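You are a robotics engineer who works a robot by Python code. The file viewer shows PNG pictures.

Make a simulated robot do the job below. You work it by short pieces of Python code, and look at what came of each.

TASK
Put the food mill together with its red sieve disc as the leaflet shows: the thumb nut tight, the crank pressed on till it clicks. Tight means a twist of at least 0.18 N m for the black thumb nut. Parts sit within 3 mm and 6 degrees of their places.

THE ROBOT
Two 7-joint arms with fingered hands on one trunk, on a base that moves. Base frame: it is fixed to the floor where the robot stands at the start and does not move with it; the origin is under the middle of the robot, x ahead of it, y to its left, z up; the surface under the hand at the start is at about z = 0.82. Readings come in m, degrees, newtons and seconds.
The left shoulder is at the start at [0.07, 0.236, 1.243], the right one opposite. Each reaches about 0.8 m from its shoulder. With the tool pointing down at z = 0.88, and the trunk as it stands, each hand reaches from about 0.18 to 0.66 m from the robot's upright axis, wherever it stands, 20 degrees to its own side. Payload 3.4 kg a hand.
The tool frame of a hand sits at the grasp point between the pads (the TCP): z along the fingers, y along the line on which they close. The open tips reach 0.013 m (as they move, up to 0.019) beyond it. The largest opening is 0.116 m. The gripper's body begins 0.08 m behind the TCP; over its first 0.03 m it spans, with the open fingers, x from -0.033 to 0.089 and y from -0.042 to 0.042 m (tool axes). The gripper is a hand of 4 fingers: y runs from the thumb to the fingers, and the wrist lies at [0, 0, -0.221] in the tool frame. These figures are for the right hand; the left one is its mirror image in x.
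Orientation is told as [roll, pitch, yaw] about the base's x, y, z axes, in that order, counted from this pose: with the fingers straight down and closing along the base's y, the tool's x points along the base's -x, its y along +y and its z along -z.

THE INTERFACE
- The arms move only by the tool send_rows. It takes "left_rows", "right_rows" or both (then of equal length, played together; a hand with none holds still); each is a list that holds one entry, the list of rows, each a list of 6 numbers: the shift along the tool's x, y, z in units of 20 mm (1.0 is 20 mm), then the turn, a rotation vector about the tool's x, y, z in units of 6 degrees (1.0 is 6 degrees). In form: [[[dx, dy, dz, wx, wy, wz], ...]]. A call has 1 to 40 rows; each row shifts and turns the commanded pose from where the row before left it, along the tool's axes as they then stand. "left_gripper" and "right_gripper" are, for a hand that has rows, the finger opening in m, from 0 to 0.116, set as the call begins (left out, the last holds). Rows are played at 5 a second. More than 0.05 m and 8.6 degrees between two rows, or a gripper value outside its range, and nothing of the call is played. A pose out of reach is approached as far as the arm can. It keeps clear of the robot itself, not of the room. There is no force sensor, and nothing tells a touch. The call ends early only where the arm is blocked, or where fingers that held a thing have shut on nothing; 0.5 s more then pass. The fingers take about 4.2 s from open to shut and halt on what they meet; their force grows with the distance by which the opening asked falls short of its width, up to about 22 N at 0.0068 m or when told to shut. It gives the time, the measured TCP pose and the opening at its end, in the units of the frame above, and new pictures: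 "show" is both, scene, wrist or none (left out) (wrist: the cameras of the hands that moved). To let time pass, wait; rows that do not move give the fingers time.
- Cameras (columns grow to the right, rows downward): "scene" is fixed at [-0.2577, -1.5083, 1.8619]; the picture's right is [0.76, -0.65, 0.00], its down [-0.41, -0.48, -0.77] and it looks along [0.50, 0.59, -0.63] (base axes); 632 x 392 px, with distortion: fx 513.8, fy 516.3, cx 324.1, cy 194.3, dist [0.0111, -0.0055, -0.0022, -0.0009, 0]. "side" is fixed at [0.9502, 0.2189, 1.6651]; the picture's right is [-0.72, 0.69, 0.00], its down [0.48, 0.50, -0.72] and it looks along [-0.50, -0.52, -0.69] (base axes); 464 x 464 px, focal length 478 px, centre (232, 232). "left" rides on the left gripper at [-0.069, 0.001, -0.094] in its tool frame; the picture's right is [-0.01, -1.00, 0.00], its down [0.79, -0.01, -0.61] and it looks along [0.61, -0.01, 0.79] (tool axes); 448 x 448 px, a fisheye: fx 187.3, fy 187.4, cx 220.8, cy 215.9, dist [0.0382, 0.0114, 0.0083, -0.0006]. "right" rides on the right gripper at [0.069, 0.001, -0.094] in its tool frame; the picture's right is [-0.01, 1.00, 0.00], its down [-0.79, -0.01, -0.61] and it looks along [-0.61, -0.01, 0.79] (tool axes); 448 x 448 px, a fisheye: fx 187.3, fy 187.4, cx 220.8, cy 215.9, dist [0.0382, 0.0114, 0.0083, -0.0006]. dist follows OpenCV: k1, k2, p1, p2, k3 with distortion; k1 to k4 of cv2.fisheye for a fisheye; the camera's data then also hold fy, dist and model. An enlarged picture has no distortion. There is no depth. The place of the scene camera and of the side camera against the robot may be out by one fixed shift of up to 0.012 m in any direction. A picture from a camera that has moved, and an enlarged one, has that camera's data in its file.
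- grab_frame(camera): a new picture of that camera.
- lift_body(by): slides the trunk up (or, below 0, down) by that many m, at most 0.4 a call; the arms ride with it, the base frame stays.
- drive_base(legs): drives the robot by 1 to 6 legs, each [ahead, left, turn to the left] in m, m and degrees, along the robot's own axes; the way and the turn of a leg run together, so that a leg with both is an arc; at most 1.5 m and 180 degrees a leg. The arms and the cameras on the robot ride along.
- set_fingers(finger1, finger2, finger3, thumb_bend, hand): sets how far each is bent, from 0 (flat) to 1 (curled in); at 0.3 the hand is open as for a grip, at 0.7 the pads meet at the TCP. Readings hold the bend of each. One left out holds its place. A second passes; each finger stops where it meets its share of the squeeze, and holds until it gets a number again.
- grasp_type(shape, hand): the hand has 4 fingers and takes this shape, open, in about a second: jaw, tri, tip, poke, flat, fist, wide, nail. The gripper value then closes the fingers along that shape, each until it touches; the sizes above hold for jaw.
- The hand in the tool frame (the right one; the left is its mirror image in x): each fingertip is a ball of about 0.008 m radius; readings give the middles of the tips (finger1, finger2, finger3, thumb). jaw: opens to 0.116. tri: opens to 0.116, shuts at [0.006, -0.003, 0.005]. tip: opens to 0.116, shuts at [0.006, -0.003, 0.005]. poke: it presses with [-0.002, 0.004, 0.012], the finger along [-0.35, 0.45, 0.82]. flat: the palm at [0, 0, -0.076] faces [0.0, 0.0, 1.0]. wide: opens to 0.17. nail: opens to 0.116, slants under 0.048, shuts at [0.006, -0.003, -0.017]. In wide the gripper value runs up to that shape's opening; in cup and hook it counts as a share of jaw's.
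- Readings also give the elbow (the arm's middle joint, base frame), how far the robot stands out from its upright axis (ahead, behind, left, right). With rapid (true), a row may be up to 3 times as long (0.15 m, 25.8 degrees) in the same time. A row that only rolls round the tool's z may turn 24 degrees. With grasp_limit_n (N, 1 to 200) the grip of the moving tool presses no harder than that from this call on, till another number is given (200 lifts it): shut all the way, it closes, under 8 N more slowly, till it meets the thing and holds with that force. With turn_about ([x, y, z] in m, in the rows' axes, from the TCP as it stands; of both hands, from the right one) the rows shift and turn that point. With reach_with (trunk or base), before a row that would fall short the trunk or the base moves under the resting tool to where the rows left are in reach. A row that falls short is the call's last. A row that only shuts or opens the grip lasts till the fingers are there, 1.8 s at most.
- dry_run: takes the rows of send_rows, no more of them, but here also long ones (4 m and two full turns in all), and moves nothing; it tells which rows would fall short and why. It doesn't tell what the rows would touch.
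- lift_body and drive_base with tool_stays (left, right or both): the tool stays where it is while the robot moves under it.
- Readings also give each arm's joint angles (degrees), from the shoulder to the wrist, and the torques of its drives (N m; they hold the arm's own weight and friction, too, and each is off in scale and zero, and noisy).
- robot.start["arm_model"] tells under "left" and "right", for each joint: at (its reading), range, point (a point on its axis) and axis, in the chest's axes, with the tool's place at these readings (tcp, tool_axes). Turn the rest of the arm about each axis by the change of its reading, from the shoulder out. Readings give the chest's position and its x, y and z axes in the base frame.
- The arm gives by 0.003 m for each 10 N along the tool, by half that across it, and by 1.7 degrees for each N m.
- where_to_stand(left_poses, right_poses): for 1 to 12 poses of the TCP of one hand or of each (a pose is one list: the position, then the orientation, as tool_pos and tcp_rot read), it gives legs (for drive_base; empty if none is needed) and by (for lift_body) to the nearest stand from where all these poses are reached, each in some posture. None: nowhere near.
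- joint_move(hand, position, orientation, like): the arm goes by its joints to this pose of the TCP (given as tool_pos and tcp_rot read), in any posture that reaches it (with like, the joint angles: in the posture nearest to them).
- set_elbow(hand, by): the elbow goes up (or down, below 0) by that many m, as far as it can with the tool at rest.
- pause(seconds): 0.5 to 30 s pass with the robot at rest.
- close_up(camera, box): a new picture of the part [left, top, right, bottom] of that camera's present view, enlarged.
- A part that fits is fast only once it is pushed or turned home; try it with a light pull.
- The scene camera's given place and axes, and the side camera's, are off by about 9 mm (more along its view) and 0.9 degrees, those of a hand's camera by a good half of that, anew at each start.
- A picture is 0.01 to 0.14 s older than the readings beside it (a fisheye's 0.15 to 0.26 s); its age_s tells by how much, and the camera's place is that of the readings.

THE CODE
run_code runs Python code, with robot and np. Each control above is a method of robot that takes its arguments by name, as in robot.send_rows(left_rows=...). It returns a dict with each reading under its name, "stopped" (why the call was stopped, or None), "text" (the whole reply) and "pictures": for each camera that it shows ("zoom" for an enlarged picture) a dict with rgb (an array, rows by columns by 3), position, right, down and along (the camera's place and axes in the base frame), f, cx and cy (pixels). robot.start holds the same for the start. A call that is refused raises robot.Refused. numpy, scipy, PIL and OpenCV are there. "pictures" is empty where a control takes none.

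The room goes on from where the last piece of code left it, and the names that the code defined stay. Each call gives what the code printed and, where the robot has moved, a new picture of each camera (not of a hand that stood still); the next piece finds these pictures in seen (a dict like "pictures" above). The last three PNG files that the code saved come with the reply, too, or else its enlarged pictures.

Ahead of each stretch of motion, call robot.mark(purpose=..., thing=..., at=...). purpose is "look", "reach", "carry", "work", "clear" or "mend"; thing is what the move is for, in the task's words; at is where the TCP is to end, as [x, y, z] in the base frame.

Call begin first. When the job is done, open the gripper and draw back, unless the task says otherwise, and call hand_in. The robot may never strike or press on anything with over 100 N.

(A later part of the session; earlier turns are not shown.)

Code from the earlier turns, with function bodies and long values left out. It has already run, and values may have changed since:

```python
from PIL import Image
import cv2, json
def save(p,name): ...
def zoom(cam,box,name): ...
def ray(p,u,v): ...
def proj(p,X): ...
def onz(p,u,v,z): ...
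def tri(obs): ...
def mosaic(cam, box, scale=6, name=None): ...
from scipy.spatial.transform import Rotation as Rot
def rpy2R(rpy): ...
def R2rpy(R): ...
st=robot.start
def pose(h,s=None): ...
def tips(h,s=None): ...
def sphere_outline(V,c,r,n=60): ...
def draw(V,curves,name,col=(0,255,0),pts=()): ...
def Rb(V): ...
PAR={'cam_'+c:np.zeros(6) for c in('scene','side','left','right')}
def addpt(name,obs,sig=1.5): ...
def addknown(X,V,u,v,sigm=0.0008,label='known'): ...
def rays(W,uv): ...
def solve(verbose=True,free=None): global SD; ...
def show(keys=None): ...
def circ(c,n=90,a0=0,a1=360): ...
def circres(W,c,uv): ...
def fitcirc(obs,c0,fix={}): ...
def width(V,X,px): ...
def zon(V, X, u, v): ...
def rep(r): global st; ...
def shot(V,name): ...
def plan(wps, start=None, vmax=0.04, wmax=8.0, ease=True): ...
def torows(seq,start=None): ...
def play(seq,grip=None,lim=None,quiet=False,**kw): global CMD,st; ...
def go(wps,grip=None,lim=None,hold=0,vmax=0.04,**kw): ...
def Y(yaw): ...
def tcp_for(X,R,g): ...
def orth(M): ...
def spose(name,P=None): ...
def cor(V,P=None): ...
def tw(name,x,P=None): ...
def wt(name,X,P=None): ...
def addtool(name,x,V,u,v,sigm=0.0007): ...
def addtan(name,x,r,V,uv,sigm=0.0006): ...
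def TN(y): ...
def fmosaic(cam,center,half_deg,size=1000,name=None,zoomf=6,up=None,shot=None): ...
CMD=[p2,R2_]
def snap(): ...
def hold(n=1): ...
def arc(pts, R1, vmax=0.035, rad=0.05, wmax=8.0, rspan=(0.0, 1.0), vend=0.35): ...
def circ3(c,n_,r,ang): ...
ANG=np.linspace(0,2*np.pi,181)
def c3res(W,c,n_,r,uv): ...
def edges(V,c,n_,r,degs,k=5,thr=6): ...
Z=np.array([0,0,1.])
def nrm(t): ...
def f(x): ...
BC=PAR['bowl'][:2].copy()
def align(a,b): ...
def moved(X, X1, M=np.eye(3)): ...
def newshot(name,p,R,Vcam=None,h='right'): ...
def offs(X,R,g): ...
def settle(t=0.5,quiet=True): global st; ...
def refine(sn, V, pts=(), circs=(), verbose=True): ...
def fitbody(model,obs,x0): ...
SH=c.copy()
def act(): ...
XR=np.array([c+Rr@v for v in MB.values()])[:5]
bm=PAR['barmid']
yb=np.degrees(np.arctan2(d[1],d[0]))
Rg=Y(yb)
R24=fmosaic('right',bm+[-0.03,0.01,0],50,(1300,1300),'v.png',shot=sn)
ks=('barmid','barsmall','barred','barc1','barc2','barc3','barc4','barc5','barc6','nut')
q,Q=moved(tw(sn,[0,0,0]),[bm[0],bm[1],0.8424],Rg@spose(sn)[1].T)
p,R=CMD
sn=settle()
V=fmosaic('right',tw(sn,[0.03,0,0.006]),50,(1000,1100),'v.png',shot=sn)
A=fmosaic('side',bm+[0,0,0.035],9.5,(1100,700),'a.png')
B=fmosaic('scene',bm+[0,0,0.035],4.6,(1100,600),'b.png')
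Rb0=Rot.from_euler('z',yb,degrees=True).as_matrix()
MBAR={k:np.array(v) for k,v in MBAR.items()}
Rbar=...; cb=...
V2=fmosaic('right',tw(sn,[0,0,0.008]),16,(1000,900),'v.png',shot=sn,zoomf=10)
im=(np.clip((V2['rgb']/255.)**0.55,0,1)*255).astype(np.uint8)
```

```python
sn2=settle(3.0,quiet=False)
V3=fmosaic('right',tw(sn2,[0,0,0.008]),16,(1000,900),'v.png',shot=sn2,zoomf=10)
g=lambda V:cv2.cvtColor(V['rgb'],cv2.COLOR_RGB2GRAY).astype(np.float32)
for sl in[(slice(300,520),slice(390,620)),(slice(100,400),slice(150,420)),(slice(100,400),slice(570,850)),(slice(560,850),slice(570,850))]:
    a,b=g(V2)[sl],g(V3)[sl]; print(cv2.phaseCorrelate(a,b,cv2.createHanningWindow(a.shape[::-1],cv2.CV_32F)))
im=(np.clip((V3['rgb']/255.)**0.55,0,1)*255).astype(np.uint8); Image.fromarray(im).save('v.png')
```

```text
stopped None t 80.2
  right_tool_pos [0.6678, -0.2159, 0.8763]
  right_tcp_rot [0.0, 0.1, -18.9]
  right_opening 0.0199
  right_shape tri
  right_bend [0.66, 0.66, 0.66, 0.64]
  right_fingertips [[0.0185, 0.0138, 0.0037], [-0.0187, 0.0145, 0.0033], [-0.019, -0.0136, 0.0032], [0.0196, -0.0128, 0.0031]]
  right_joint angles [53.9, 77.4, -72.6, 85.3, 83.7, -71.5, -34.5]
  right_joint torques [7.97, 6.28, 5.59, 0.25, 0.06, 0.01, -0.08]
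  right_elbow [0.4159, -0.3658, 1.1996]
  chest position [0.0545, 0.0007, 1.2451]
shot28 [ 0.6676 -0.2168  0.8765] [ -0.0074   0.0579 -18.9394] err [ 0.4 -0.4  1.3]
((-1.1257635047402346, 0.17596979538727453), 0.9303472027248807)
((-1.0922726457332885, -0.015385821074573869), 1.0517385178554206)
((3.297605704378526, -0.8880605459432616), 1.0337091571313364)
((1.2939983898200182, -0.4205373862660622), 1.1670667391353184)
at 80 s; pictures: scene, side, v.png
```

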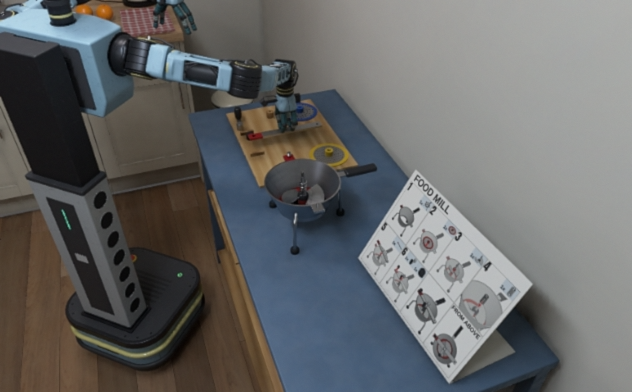

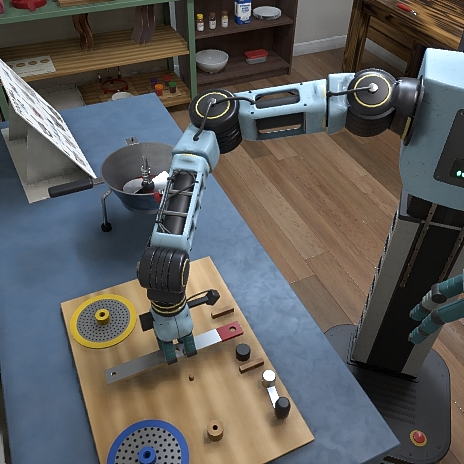

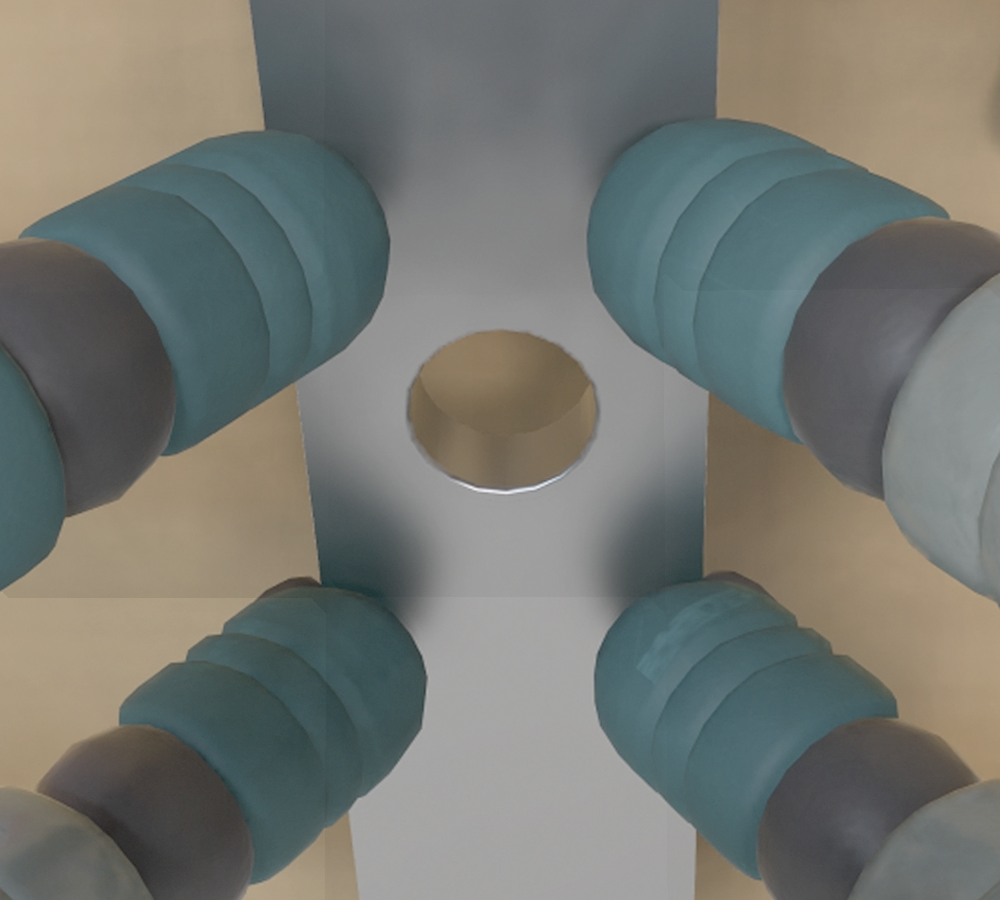

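```python
cbt=wt(sn,cb); Rbt=spose(sn)[1].T@Rbar
d=PAR['pin']-PAR['stud']; ym=np.degrees(np.arctan2(d[1],d[0])); print(ym)
MC=(PAR['pin']+PAR['stud'])[:2]/2; print(MC,PAR['bowl'])
Rt=Rot.from_euler('z',ym,degrees=True).as_matrix()
q,Q=moved(cb,[0.4392+0.0018,-0.6018,1.027],Rt@Rbar.T)
p=CMD[0]
seq=arc([[p[0]-0.01,p[1]-0.02,0.95],[0.58,-0.36,1.055],[q[0],q[1],1.055],q],Q,vmax=0.001,rad=0.06,rspan=(0.15,0.9),vend=0.12)
# ease the turn as well
rv=Rot.from_matrix(CMD[1].T@Q).as_rotvec(); t=np.clip((np.arange(1,41)/40-0.1)/0.85,0,1); w=t*t*(3-2*t)
seq=[(s[0],CMD[1]@Rot.from_rotvec(rv*wi).as_matrix()) for s,wi in zip(seq,w)]
for s,S in seq[::3]: print(s.round(3),R2rpy(S).round(0),round(np.linalg.norm(s[:2]-PAR['stud'][:2]),3))
print(robot.dry_run(right_rows=[torows(seq)])['text'])
r=play(seq)
sn=settle()
R29=fmosaic('right',tw(sn,[0.04,0,0.02]),40,(900,1400),'v.png',shot=sn)
A29=fmosaic('side',[*MC,1.0],4.5,(800,1000),'a.png')
B29=fmosaic('scene',[*MC,1.0],3.6,(800,1000),'b.png')
```

```text
-109.08915064981421
[ 0.4379 -0.6022] [ 0.4381 -0.6022  0.9788  0.1039  0.108 ]
[ 0.667 -0.217  0.877] [ -0.   0. -19.] 0.331
[ 0.666 -0.219  0.884] [ -0.   0. -19.] 0.329
[ 0.664 -0.223  0.901] [ -0.   0. -21.] 0.324
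[ 0.658 -0.234  0.931] [ -0.   0. -26.] 0.313
[ 0.642 -0.26   0.969] [ -0.   0. -34.] 0.281
[ 0.615 -0.303  1.007] [ -0.   0. -45.] 0.231
[ 0.582 -0.357  1.044] [ -0.   0. -56.] 0.168
[ 0.545 -0.422  1.055] [ -0.   0. -68.] 0.095
[ 0.509 -0.483  1.055] [ -0.   0. -80.] 0.033
[ 0.48  -0.534  1.055] [ -0.   0. -90.] 0.046
[ 0.458 -0.572  1.054] [ -0.   0. -99.] 0.086
[ 0.445 -0.595  1.051] [  -0.    0. -106.] 0.111
[ 0.441 -0.602  1.043] [  -0.    0. -109.] 0.12
[ 0.441 -0.602  1.037] [  -0.    0. -109.] 0.12
every row is in reach
right fingertips at the last pose, as now bent (base frame): [[0.459, -0.59, 1.034], [0.446, -0.626, 1.034], [0.42, -0.617, 1.034], [0.432, -0.581, 1.034]]
stopped None t 88.5
  right_tool_pos [0.4394, -0.6034, 1.0373]
  right_tcp_rot [0.2, 0.1, -109.0]
  right_opening 0.0199
  right_shape tri
  right_bend [0.66, 0.66, 0.66, 0.64]
  right_fingertips [[0.0185, 0.0138, 0.0037], [-0.0187, 0.0145, 0.0033], [-0.019, -0.0136, 0.0032], [0.0196, -0.0128, 0.0031]]
  right_joint angles [67.4, 135.7, -88.5, 79.9, 108.8, -78.7, -9.5]
  right_joint torques [-4.01, 5.04, 5.15, -2.63, 0.04, 0.03, -0.1]
  right_elbow [0.1866, -0.4367, 1.3121]
  chest position [0.0537, -0.0017, 1.243]
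  err mm [-1.4 -1.   0.8] deg [-0.08 -0.22 -0.02] rows 40
  TEXT ["right joints allow a turn about the tool's z of: [200.0, -160.0]"]
shot29 [ 0.4395 -0.603   1.0376] [   0.1317    0.1179 -109.0356] err [-1.3 -0.6  1.1]
at 89 s; pictures: scene, right, side, v.png, a.png, b.png
```

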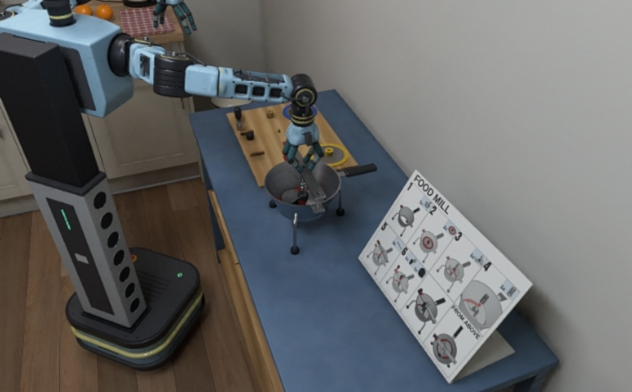

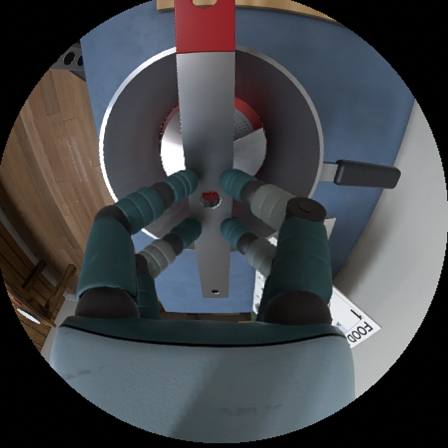

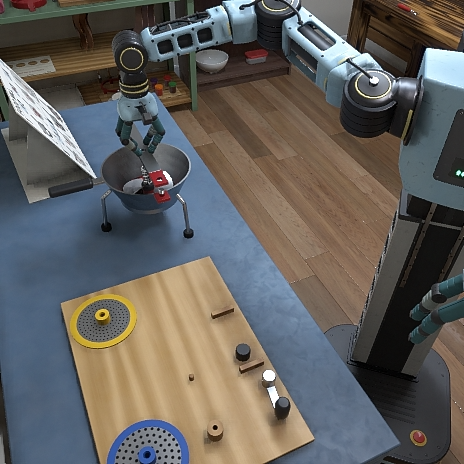

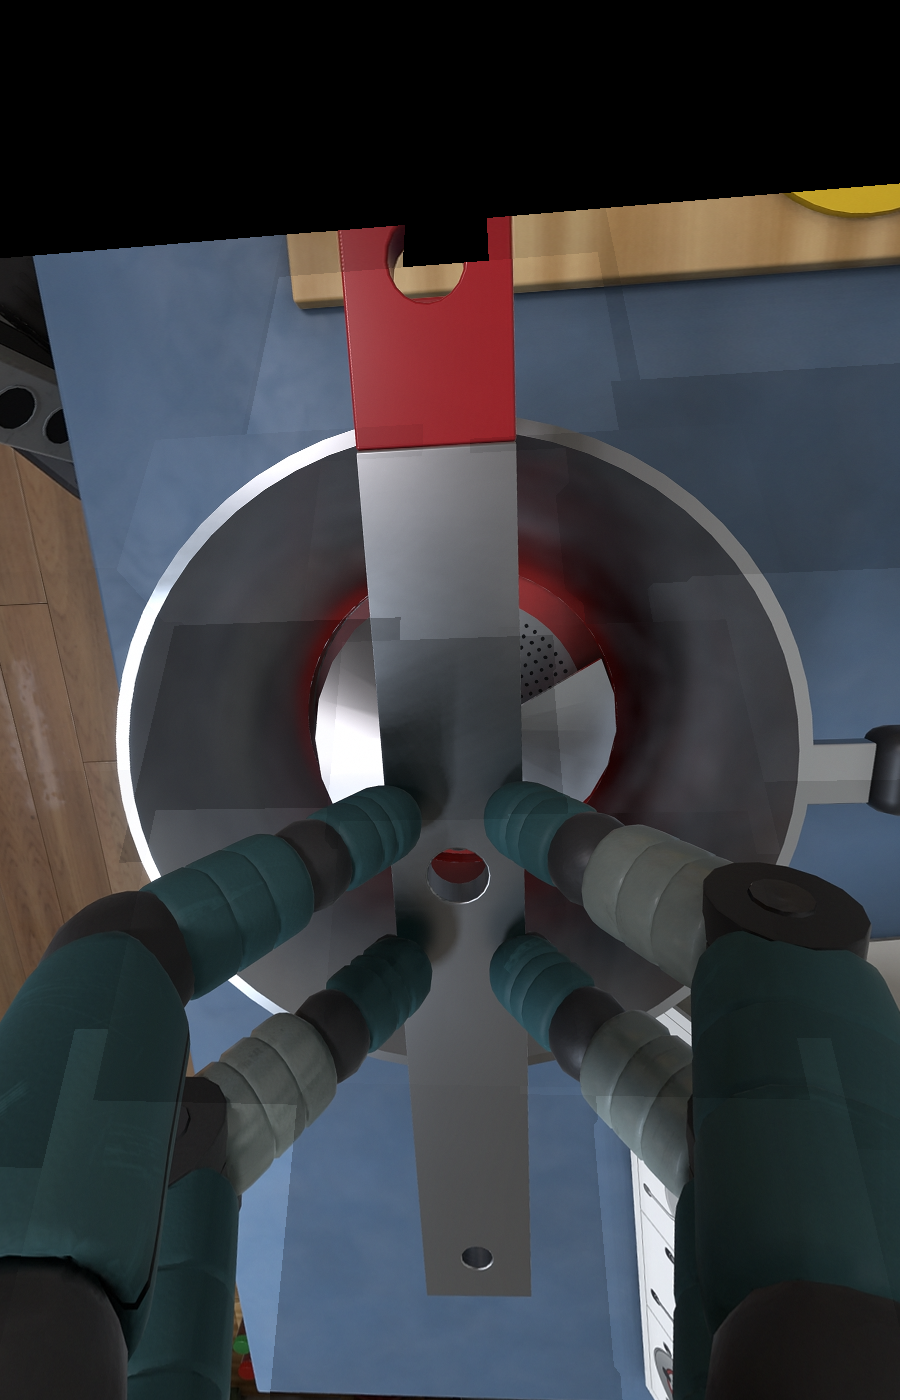

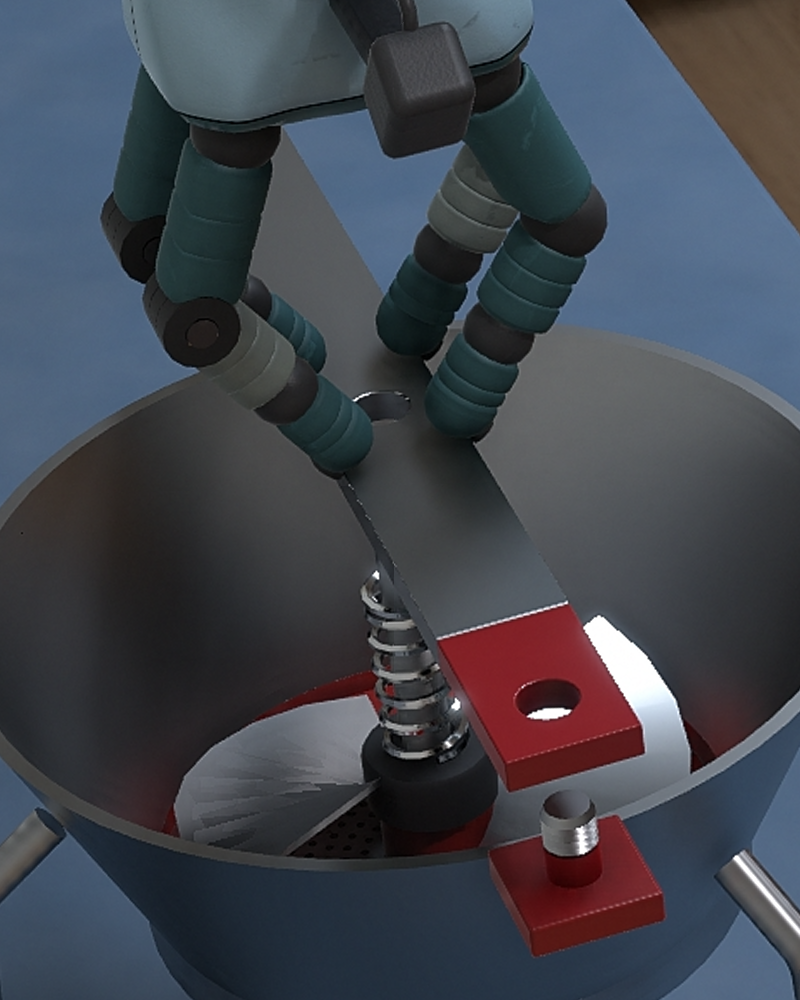

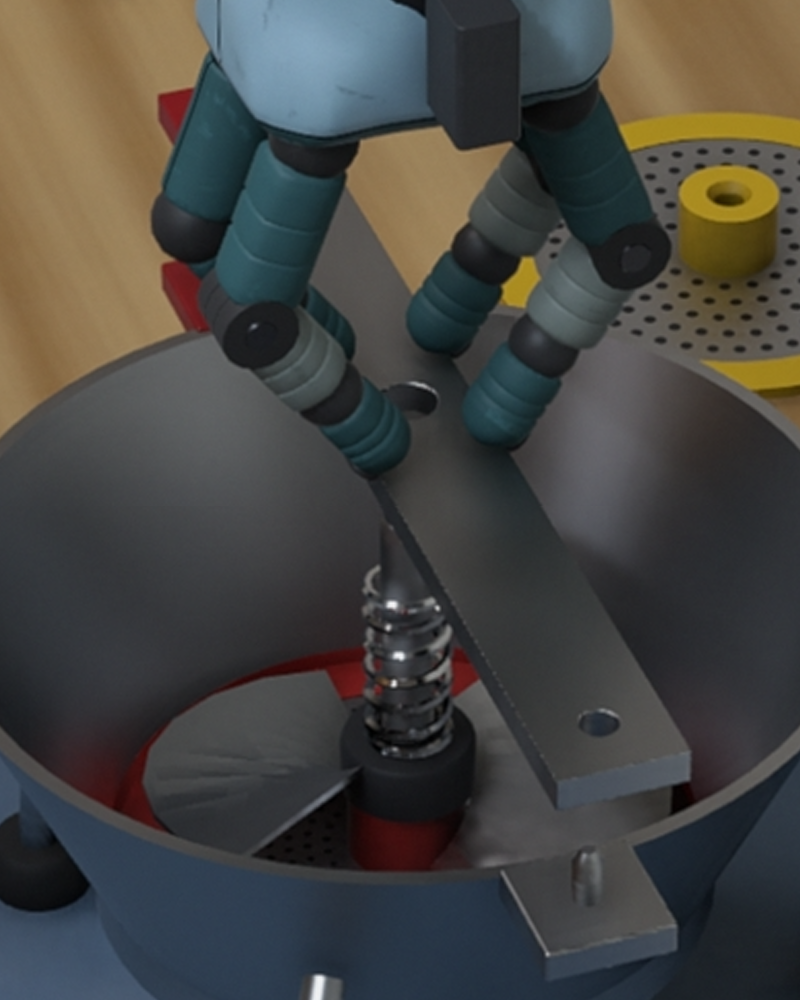

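```python
bw=PAR['bowl']
def rimrefine(sn,V,degs,pts=(),k=6):
    cs=[]
    for rr in bw[3:5]:
        uv=edges(V,bw[:3],Z,rr,degs,k=k,thr=8); cs.append((bw[:3],rr,uv))
    refine(sn,V,pts,cs)
rimrefine(sn,R29,np.r_[np.arange(-35,55,8),np.arange(90,180,8)],[(XR[3],(602,659),1.5)])
cb,Rbar=fitbody(MBAR,[(R29,'barmid',(458.5,876.5),1.5),(R29,'barsmall',(477,1258.5),1.5),(R29,'barc3',(357,453),2),(R29,'barc4',(516,442),2),(R29,'barc5',(427,1296),2),(R29,'barc6',(531,1296),2),(A29,'barred',(547.5,699),1.5),(A29,'barc3',(568,602),2),(A29,'barc4',(436,639),2),(A29,'barc1',(642,724),2),(A29,'barc2',(505,764),2),(B29,'barsmall',(599.5,722),1.5),(B29,'barc5',(557,782),2),(B29,'barc6',(690,750),2),(B29,'barc1',(158,95),2)],[*MC,1.027,0,0,np.radians(ym)])
print(cb,Rot.from_matrix(Rbar).as_euler('xyz',degrees=True),wt(sn,cb),cbt)
print('red',cb+Rbar@MBAR['barred']-PAR['stud'],'small',cb+Rbar@MBAR['barsmall']-PAR['pin'],'mid',cb-SH)
print(proj(cor(B29),np.array([PAR['pin'],[*PAR['pin'][:2],0.9788],PAR['tab3'],PAR['tab4']])),proj(cor(A29),np.array([PAR['stud'],PAR['tab1'],PAR['tab2']])))
print(onz(cor(B29),587.5,897,0.9788))
```

```text
refined shot29 [ 0.4394 -0.6035  1.0379] [   0.1421    0.1009 -109.0368] [-0.6  0.5  0.3  0.   0.1 -0.   0.   0.1 -0.3 -0.  -0.3 -0.1  0.   0.1 -0.2  0.1 -0.1  0.1  0.   0.2  0.3 -0.1  0.2  0.2  0.1  0.2  0.1  0.2  0.1 -0.1  0.1
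 -0.2  0.   0.2  0.2 -0.  -0.1  0.1  0.1 -0.1 -0.3  0.1 -0.3 -0.3  0.  -0.1 -1.   0.5 -0.2 -0.1 -0. ]
[-0.8 -0.8  0.1  0.2 -0.1 -1.3 -0.7 -0.5  0.4  0.6  0.   0.9 -0.   0.2 -0.1  0.3  0.1  0.3 -0.7 -0.2 -0.2 -0.7 -0.5  0.7  0.6  0.   0.7  1.   0.3  0.4]
[ 0.44   -0.6025  1.0265] [  -0.4898   -0.0397 -108.9186] [0.0011 0.0002 0.0114] [0.0012 0.0002 0.0109]
red [ 0.0017 -0.0004  0.0294] small [ 0.0025 -0.0003  0.0351] mid [-0.     -0.001   0.0166]
[[586.8802 854.8308]
 [586.2381 900.3971]
 [546.6883 954.7069]
 [674.2903 926.0684]] [[567.8816 807.0762]
 [662.8945 893.41  ]
 [529.9249 931.4314]]
[ 0.3995 -0.7153  0.9788]
at 89 s; pictures: none, as the robot has not moved
```

```python
cbt=wt(sn,cb); Rbt=spose(sn)[1].T@Rbar
Rt=Rot.from_euler('z',-109.0,degrees=True).as_matrix()
q,Q=moved(cb,[0.4387,-0.6019,1.0075],Rt@Rbar.T)
r=go([(q+[0,0,0.014],Q,0.006),(q,Q,0.004)])
sn=settle()
def barlook():
    global R30,A30,B30
    R30=fmosaic('right',tw(sn,[0.015,0,0.02]),46,(1000,1100),'v.png',shot=sn)
    A30=fmosaic('side',[*MC,0.99],4.2,(800,1000),'a.png')
    B30=fmosaic('scene',[*MC,0.99],3.4,(800,1000),'b.png')
    rimrefine(sn,R30,np.r_[np.arange(-35,55,8),np.arange(90,180,8)],k=7)
    c_=tw(sn,cbt); R_=spose(sn)[1]@Rbt; print(c_,Rot.from_matrix(R_).as_euler('xyz',degrees=True))
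    for V,n in((R30,'v.png'),(A30,'a.png'),(B30,'b.png')):
        W=cor(V)
        draw(V,[proj(W,circ3(c_+R_@MBAR[k],R_[:,2],rr,ANG)) for k,rr in(('barmid',.0073),('barred',.0071),('barsmall',.0045))],n,pts=proj(W,np.array([c_+R_@MBAR['barc%d'%i] for i in range(1,7)]+[PAR['tab%d'%i] for i in range(1,5)])))
barlook()
```

```text
stopped None t 90.4
  right_tool_pos [0.4381, -0.6024, 1.0173]
  right_tcp_rot [0.7, 0.4, -109.0]
  right_opening 0.0199
  right_shape tri
  right_bend [0.66, 0.66, 0.66, 0.64]
  right_fingertips [[0.0185, 0.0138, 0.0037], [-0.0187, 0.0145, 0.0033], [-0.019, -0.0136, 0.0032], [0.0196, -0.0128, 0.0031]]
  right_joint angles [69.1, 135.4, -91.9, 80.5, 108.3, -75.7, -9.5]
  right_joint torques [-4.14, 4.55, 5.2, -2.06, 0.04, 0.08, -0.04]
  right_elbow [0.186, -0.4384, 1.3056]
  chest position [0.0537, -0.0017, 1.243]
  err mm [-1.3 -0.7 -0.2] deg [ 0.16 -0.31  0.06] rows 5
  TEXT ["right joints allow a turn about the tool's z of: [200.0, -160.0]"]
shot30 [ 0.4386 -0.6026  1.0181] [   0.6463    0.4496 -109.0016] err [-0.8 -0.9  0.6]
refined shot30 [ 0.4387 -0.6035  1.018 ] [   0.6593    0.4335 -109.0014] [ 0.3 -0.1  0.2 -0.2 -0.1 -0.1 -0.2  0.1 -0.2 -0.1 -0.   0.  -0.   0.  -0.  -0.3  0.3 -0.1 -0.  -0.   0.2  0.3 -0.1  0.1 -0.2  0.3  0.4 -0.   0.1 -0.1  0.1
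 -0.1  0.1 -0.1 -0.1  0.  -0.1  0.1 -0.4 -0.2 -0.  -0.1  0.1  0.3 -1.4 -0.  -0.2 -0.1  0. ]
[ 0.4394 -0.6024  1.0066] [   0.0282    0.2918 -108.8845]
at 91 s; pictures: scene, right, side, v.png, a.png, b.png
```

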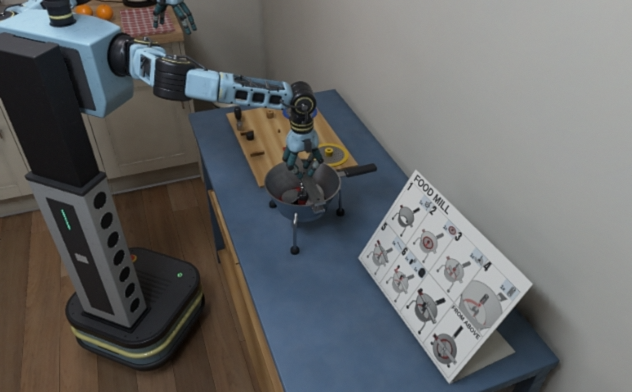

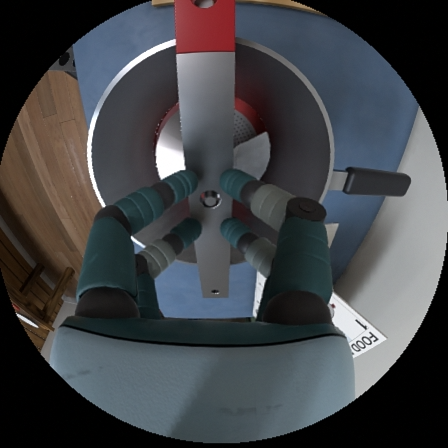

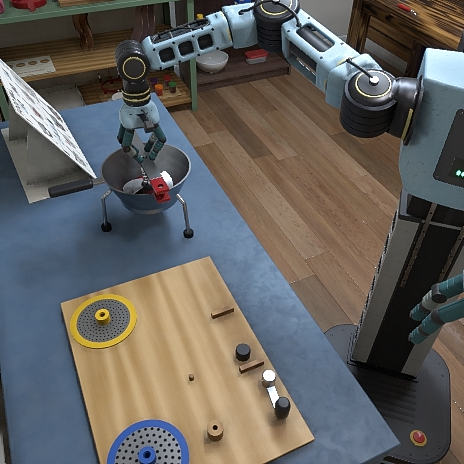

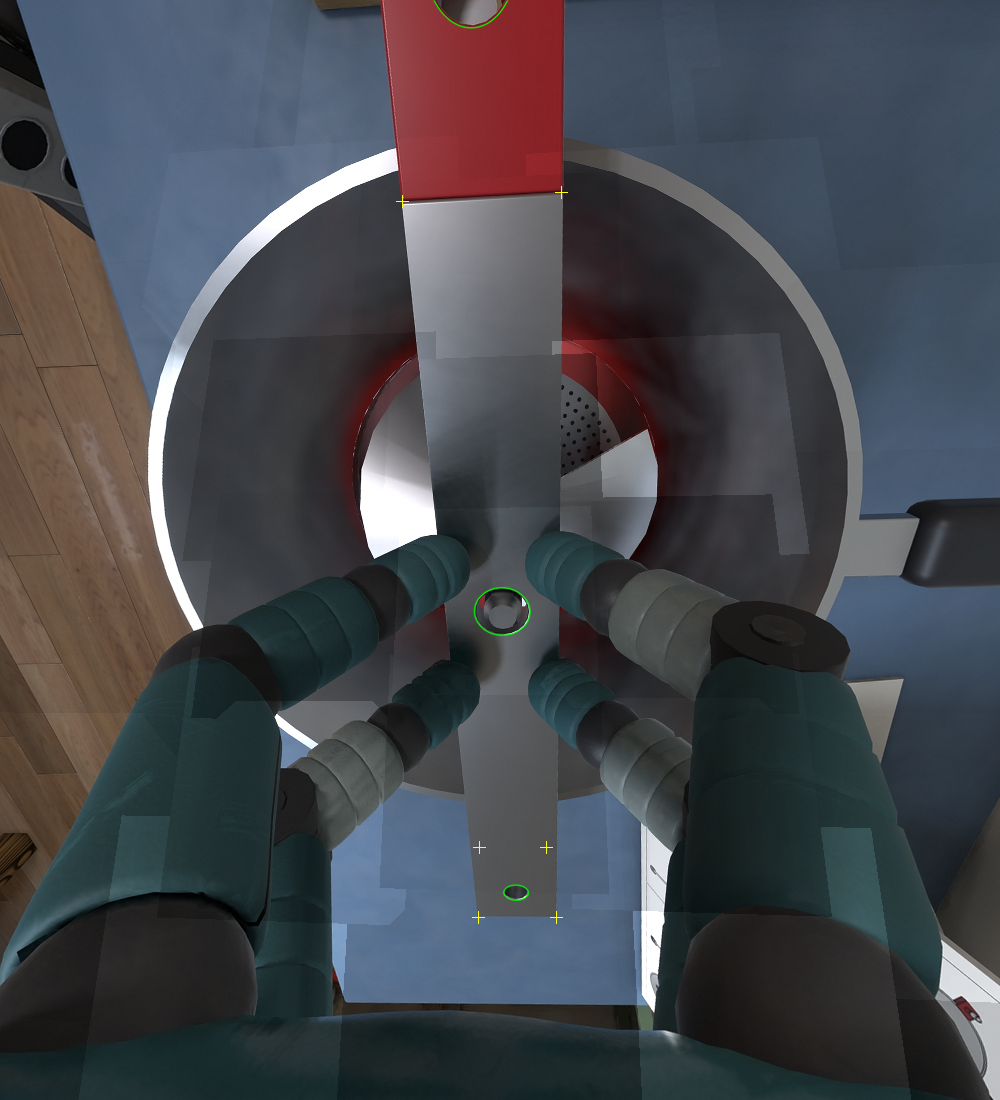

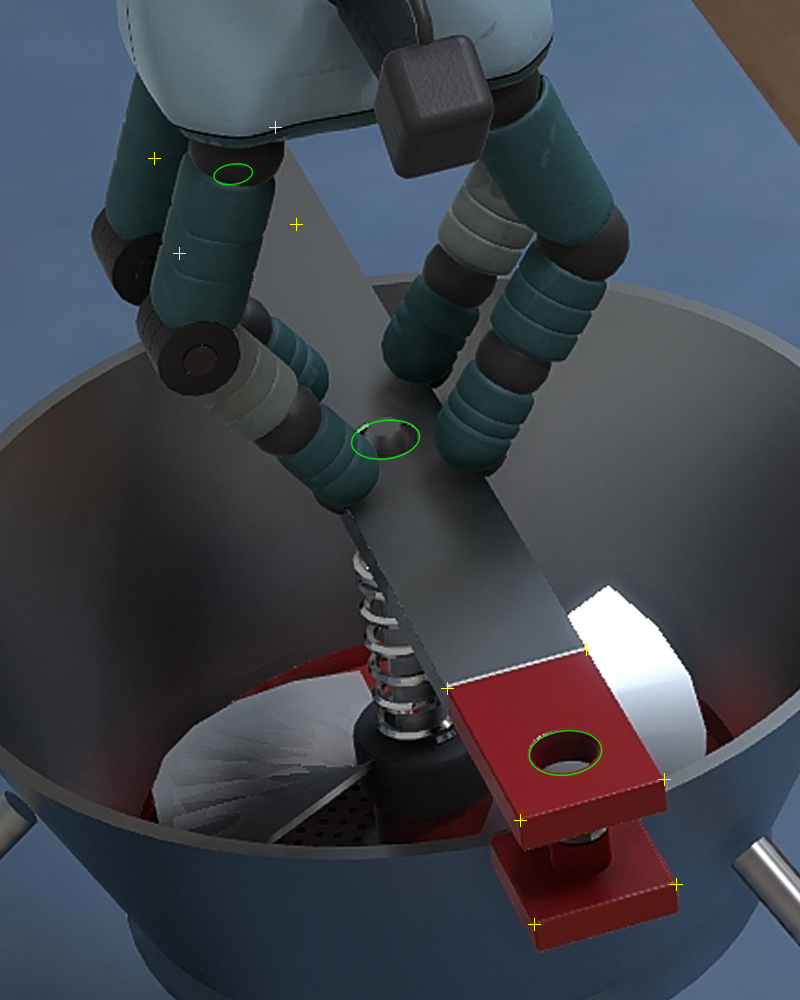

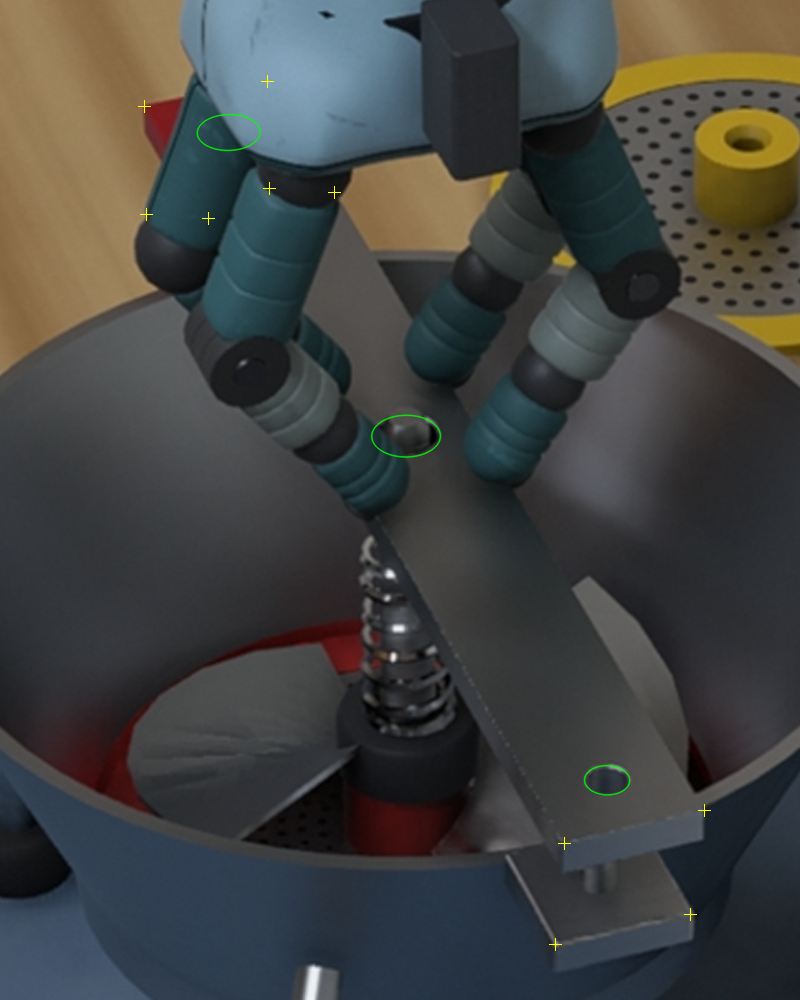

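```python
q,Q=moved(tw(sn,cbt),[0.4386,-0.6019,0.9872],Rot.from_euler('z',-0.1,degrees=True).as_matrix())
r=go([(q+[0,0,0.0185],Q,0.002),(q,Q,0.0025)])
sn=settle()
barlook()
```

```text
stopped None t 93.1
  right_tool_pos [0.4388, -0.6019, 1.0129]
  right_tcp_rot [1.5, 0.5, -109.2]
  right_opening 0.0207
  right_shape tri
  right_bend [0.66, 0.66, 0.66, 0.64]
  right_fingertips [[0.0185, 0.0138, 0.0037], [-0.0187, 0.0145, 0.0033], [-0.019, -0.0136, 0.0032], [0.0196, -0.0128, 0.0031]]
  right_joint angles [70.1, 135.0, -93.5, 79.8, 108.3, -74.3, -9.9]
  right_joint torques [-3.83, -1.36, -5.57, 1.99, 0.13, -1.14, -0.09]
  right_elbow [0.1858, -0.44, 1.3011]
  chest position [0.0489, 0.004, 1.2429]
  err mm [ 0.3 -0.7 14.9] deg [-0.01 -1.1  -0.04] rows 9
  TEXT ["right joints allow a turn about the tool's z of: [200.0, -160.0]"]
shot31 [ 0.4375 -0.6016  1.0129] [   1.4179    0.5249 -109.2151] err [-1.  -0.4 14.9]
refined shot31 [ 0.4369 -0.6022  1.0131] [   1.4182    0.5103 -109.2153] [-0.   0.1  0.4  0.1 -0.1 -0.1 -0.2  0.  -0.2  0.  -0.3  0.2 -0.   0.  -0.2 -0.1  0.4 -0.1  0.3  0.1  0.1  0.1  0.3  0.2 -0.1 -0.1 -0.  -0.2  0.1 -0.2 -0.
 -0.   0.2 -0.2  0.   0.1  0.   0.   0.  -0.1 -0.1 -0.2 -0.2 -1.  -0.9  0.3 -0.2  0.1 -0. ]
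[ 0.4378 -0.6012  1.0017] [   0.7872    0.3671 -109.1003]
at 94 s; pictures: scene, right, left, side, v.png, a.png, b.png
```

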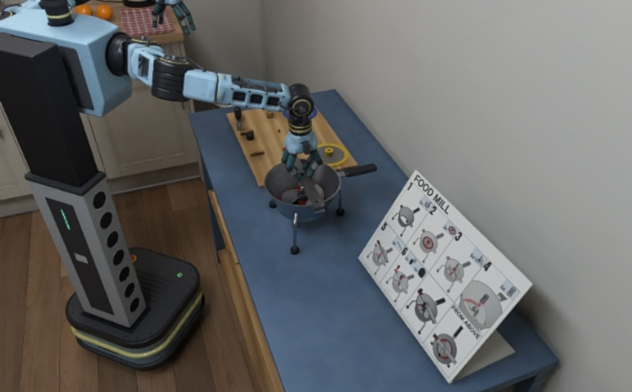

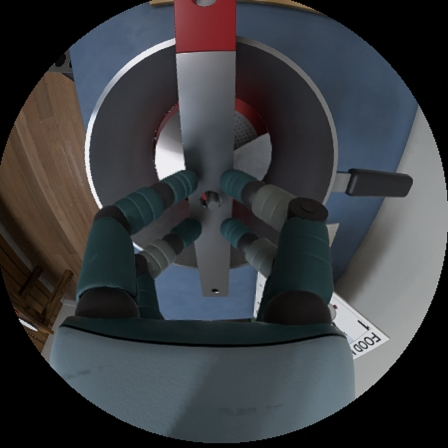

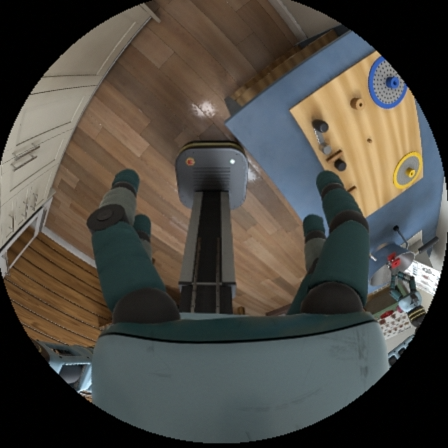

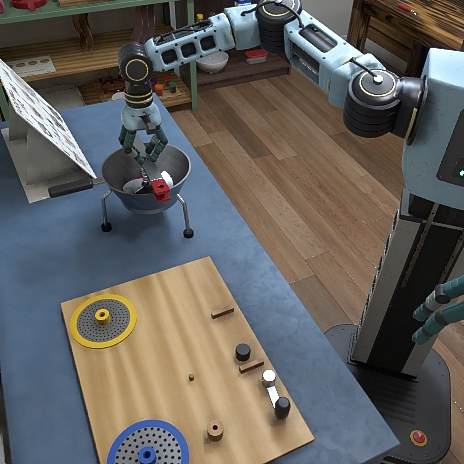

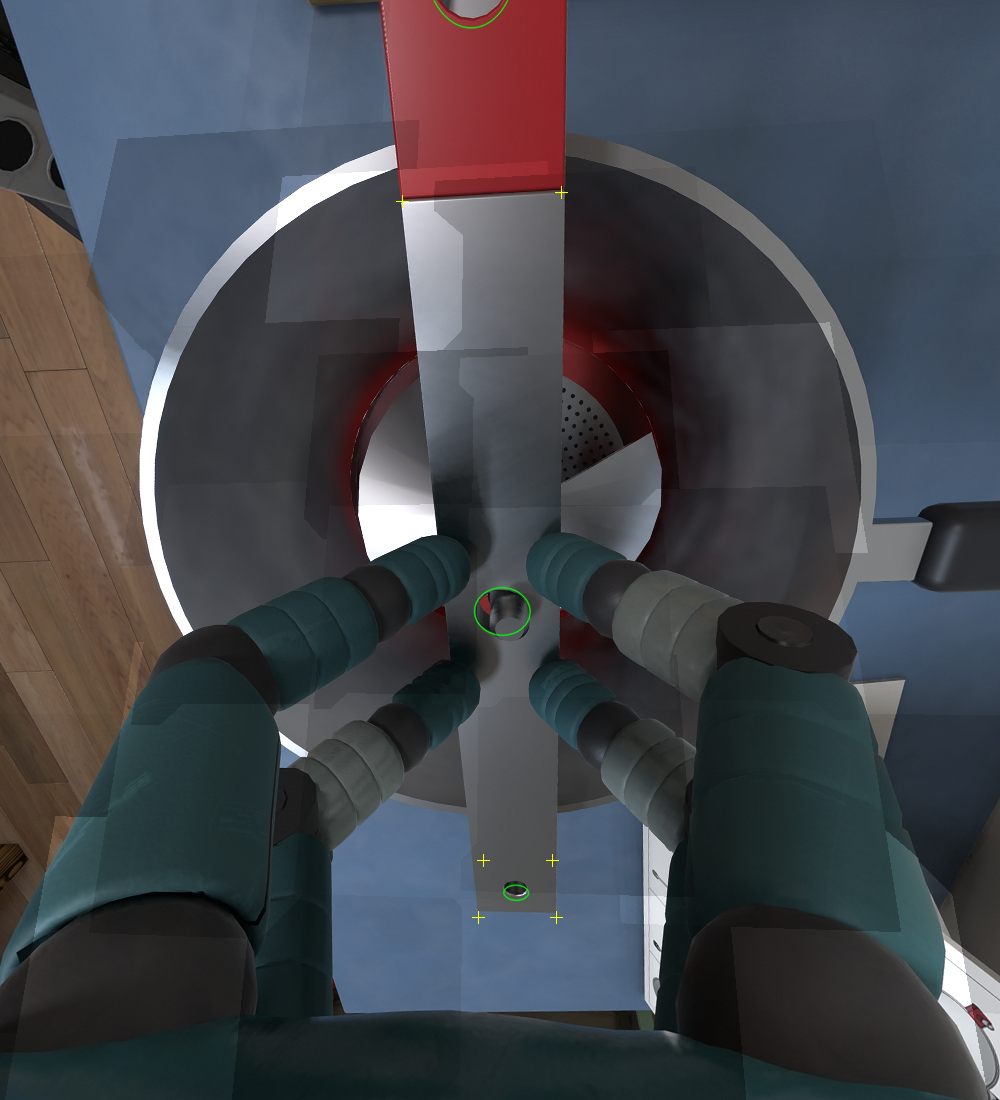

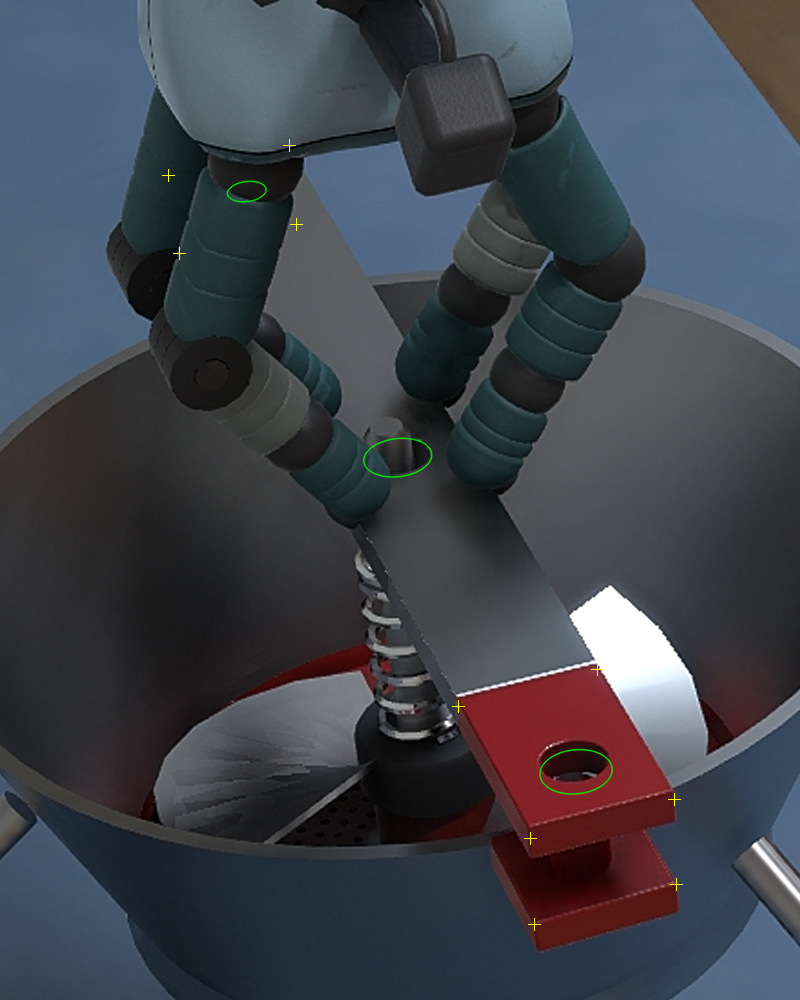

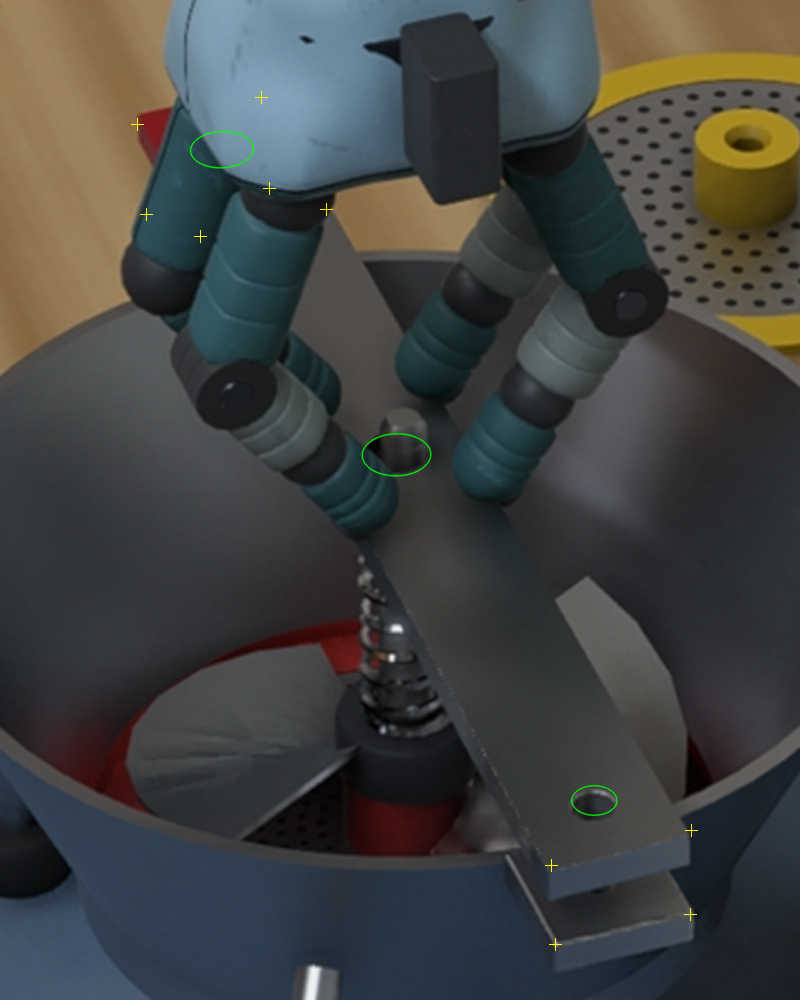

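```python
cb,Rbar=fitbody(MBAR,[(R30,'barsmall',(515.5,888),1.5),(R30,'barc3',(402,201),2),(R30,'barc4',(565,191),2),(R30,'barc5',(478,912),2),(R30,'barc6',(556,912),2),(A30,'barred',(573,761.5),1.5),(A30,'barc3',(594,663),2),(A30,'barc4',(453,697),2),(A30,'barc1',(673,789),2),(A30,'barc2',(529,828),2),(B30,'barsmall',(593,805),1.5),(B30,'barc5',(549,869),2),(B30,'barc6',(689,836),2),(B30,'barc1',(137,116),2)],[*MC,1.002,0,0,np.radians(ym)])
print(cb,Rot.from_matrix(Rbar).as_euler('xyz',degrees=True),wt(sn,cb),cbt)
bot=np.array([0,0,-0.008])
print('red',cb+Rbar@(MBAR['barred']+bot)-PAR['stud'],'small',cb+Rbar@(MBAR['barsmall']+bot)-PAR['pin'],'mid',cb+Rbar@bot-SH)
Vz=fmosaic('right',cb,6,(600,600),'z1.png',shot=sn,zoomf=12)
robot.mark(purpose='mend',thing='cross bar',at=[0.439,-0.6025,1.017])
p,R=CMD
r=go([(p+[0.0004,0.0002,0.0185],R,0.007)])
sn=settle()
barlook()
```

```text
[-0.2  0.6 -0.2 -0.7 -0.7 -0.4 -0.1  0.3 -0.4  0.7  0.1  0.5  0.8 -0.5  1.3  0.5 -0.7  0.2 -1.  -0.3  0.2  0.2  0.5  1.   0.5  0.1  0.7 -0.3]
[ 0.4378 -0.6013  1.0022] [   1.1167    1.1897 -109.1939] [0.001  0.0002 0.0109] [0.0011 0.0002 0.0114]
red [ 0.0002  0.0007 -0.0004] small [-0.0001  0.0012  0.0001] mid [-0.0021  0.0003 -0.0158]
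stopped None t 94.9
  right_tool_pos [0.4382, -0.6023, 1.0174]
  right_tcp_rot [0.4, 0.3, -109.2]
  right_opening 0.0203
  right_shape tri
  right_bend [0.66, 0.66, 0.66, 0.64]
  right_fingertips [[0.0185, 0.0138, 0.0037], [-0.0187, 0.0145, 0.0033], [-0.019, -0.0136, 0.0032], [0.0196, -0.0128, 0.0031]]
  right_joint angles [69.0, 135.5, -92.0, 80.9, 108.2, -75.6, -9.1]
  right_joint torques [-4.44, 4.42, 5.28, -2.42, 0.07, -0.01, -0.1]
  right_elbow [0.1848, -0.4362, 1.3039]
  chest position [0.0523, -0.0011, 1.2431]
  err mm [-0.7 -1.3  0.9] deg [ 0.17  0.   -0.04] rows 3
  TEXT ["right joints allow a turn about the tool's z of: [200.0, -160.0]"]
shot32 [ 0.4376 -0.6027  1.017 ] [   0.4134    0.2835 -109.2084] err [-1.3 -1.7  0.5]
refined shot32 [ 0.4384 -0.6026  1.0172] [   0.4435    0.2934 -109.2084] [ 0.2  0.1 -0.1  0.1  0.1 -0.2  0.   0.  -0.4 -0.1 -0.   0.1  0.2  0.   0.2 -0.2 -0.2 -0.2 -0.1  0.1  0.1 -0.1  0.   0.4 -0.1  0.1  0.2 -0.   0.1 -0.2 -0.
  0.1  0.2 -0.   0.   0.2  0.1  0.3 -0.  -0.1 -0.4 -0.2 -0.1  1.3  0.2  0.4 -0.  -0.4 -0. ]
[ 0.4391 -0.6015  1.0058] [  -0.1879    0.1522 -109.091 ]
at 95 s; pictures: scene, right, left, side, v.png, a.png, b.png
```

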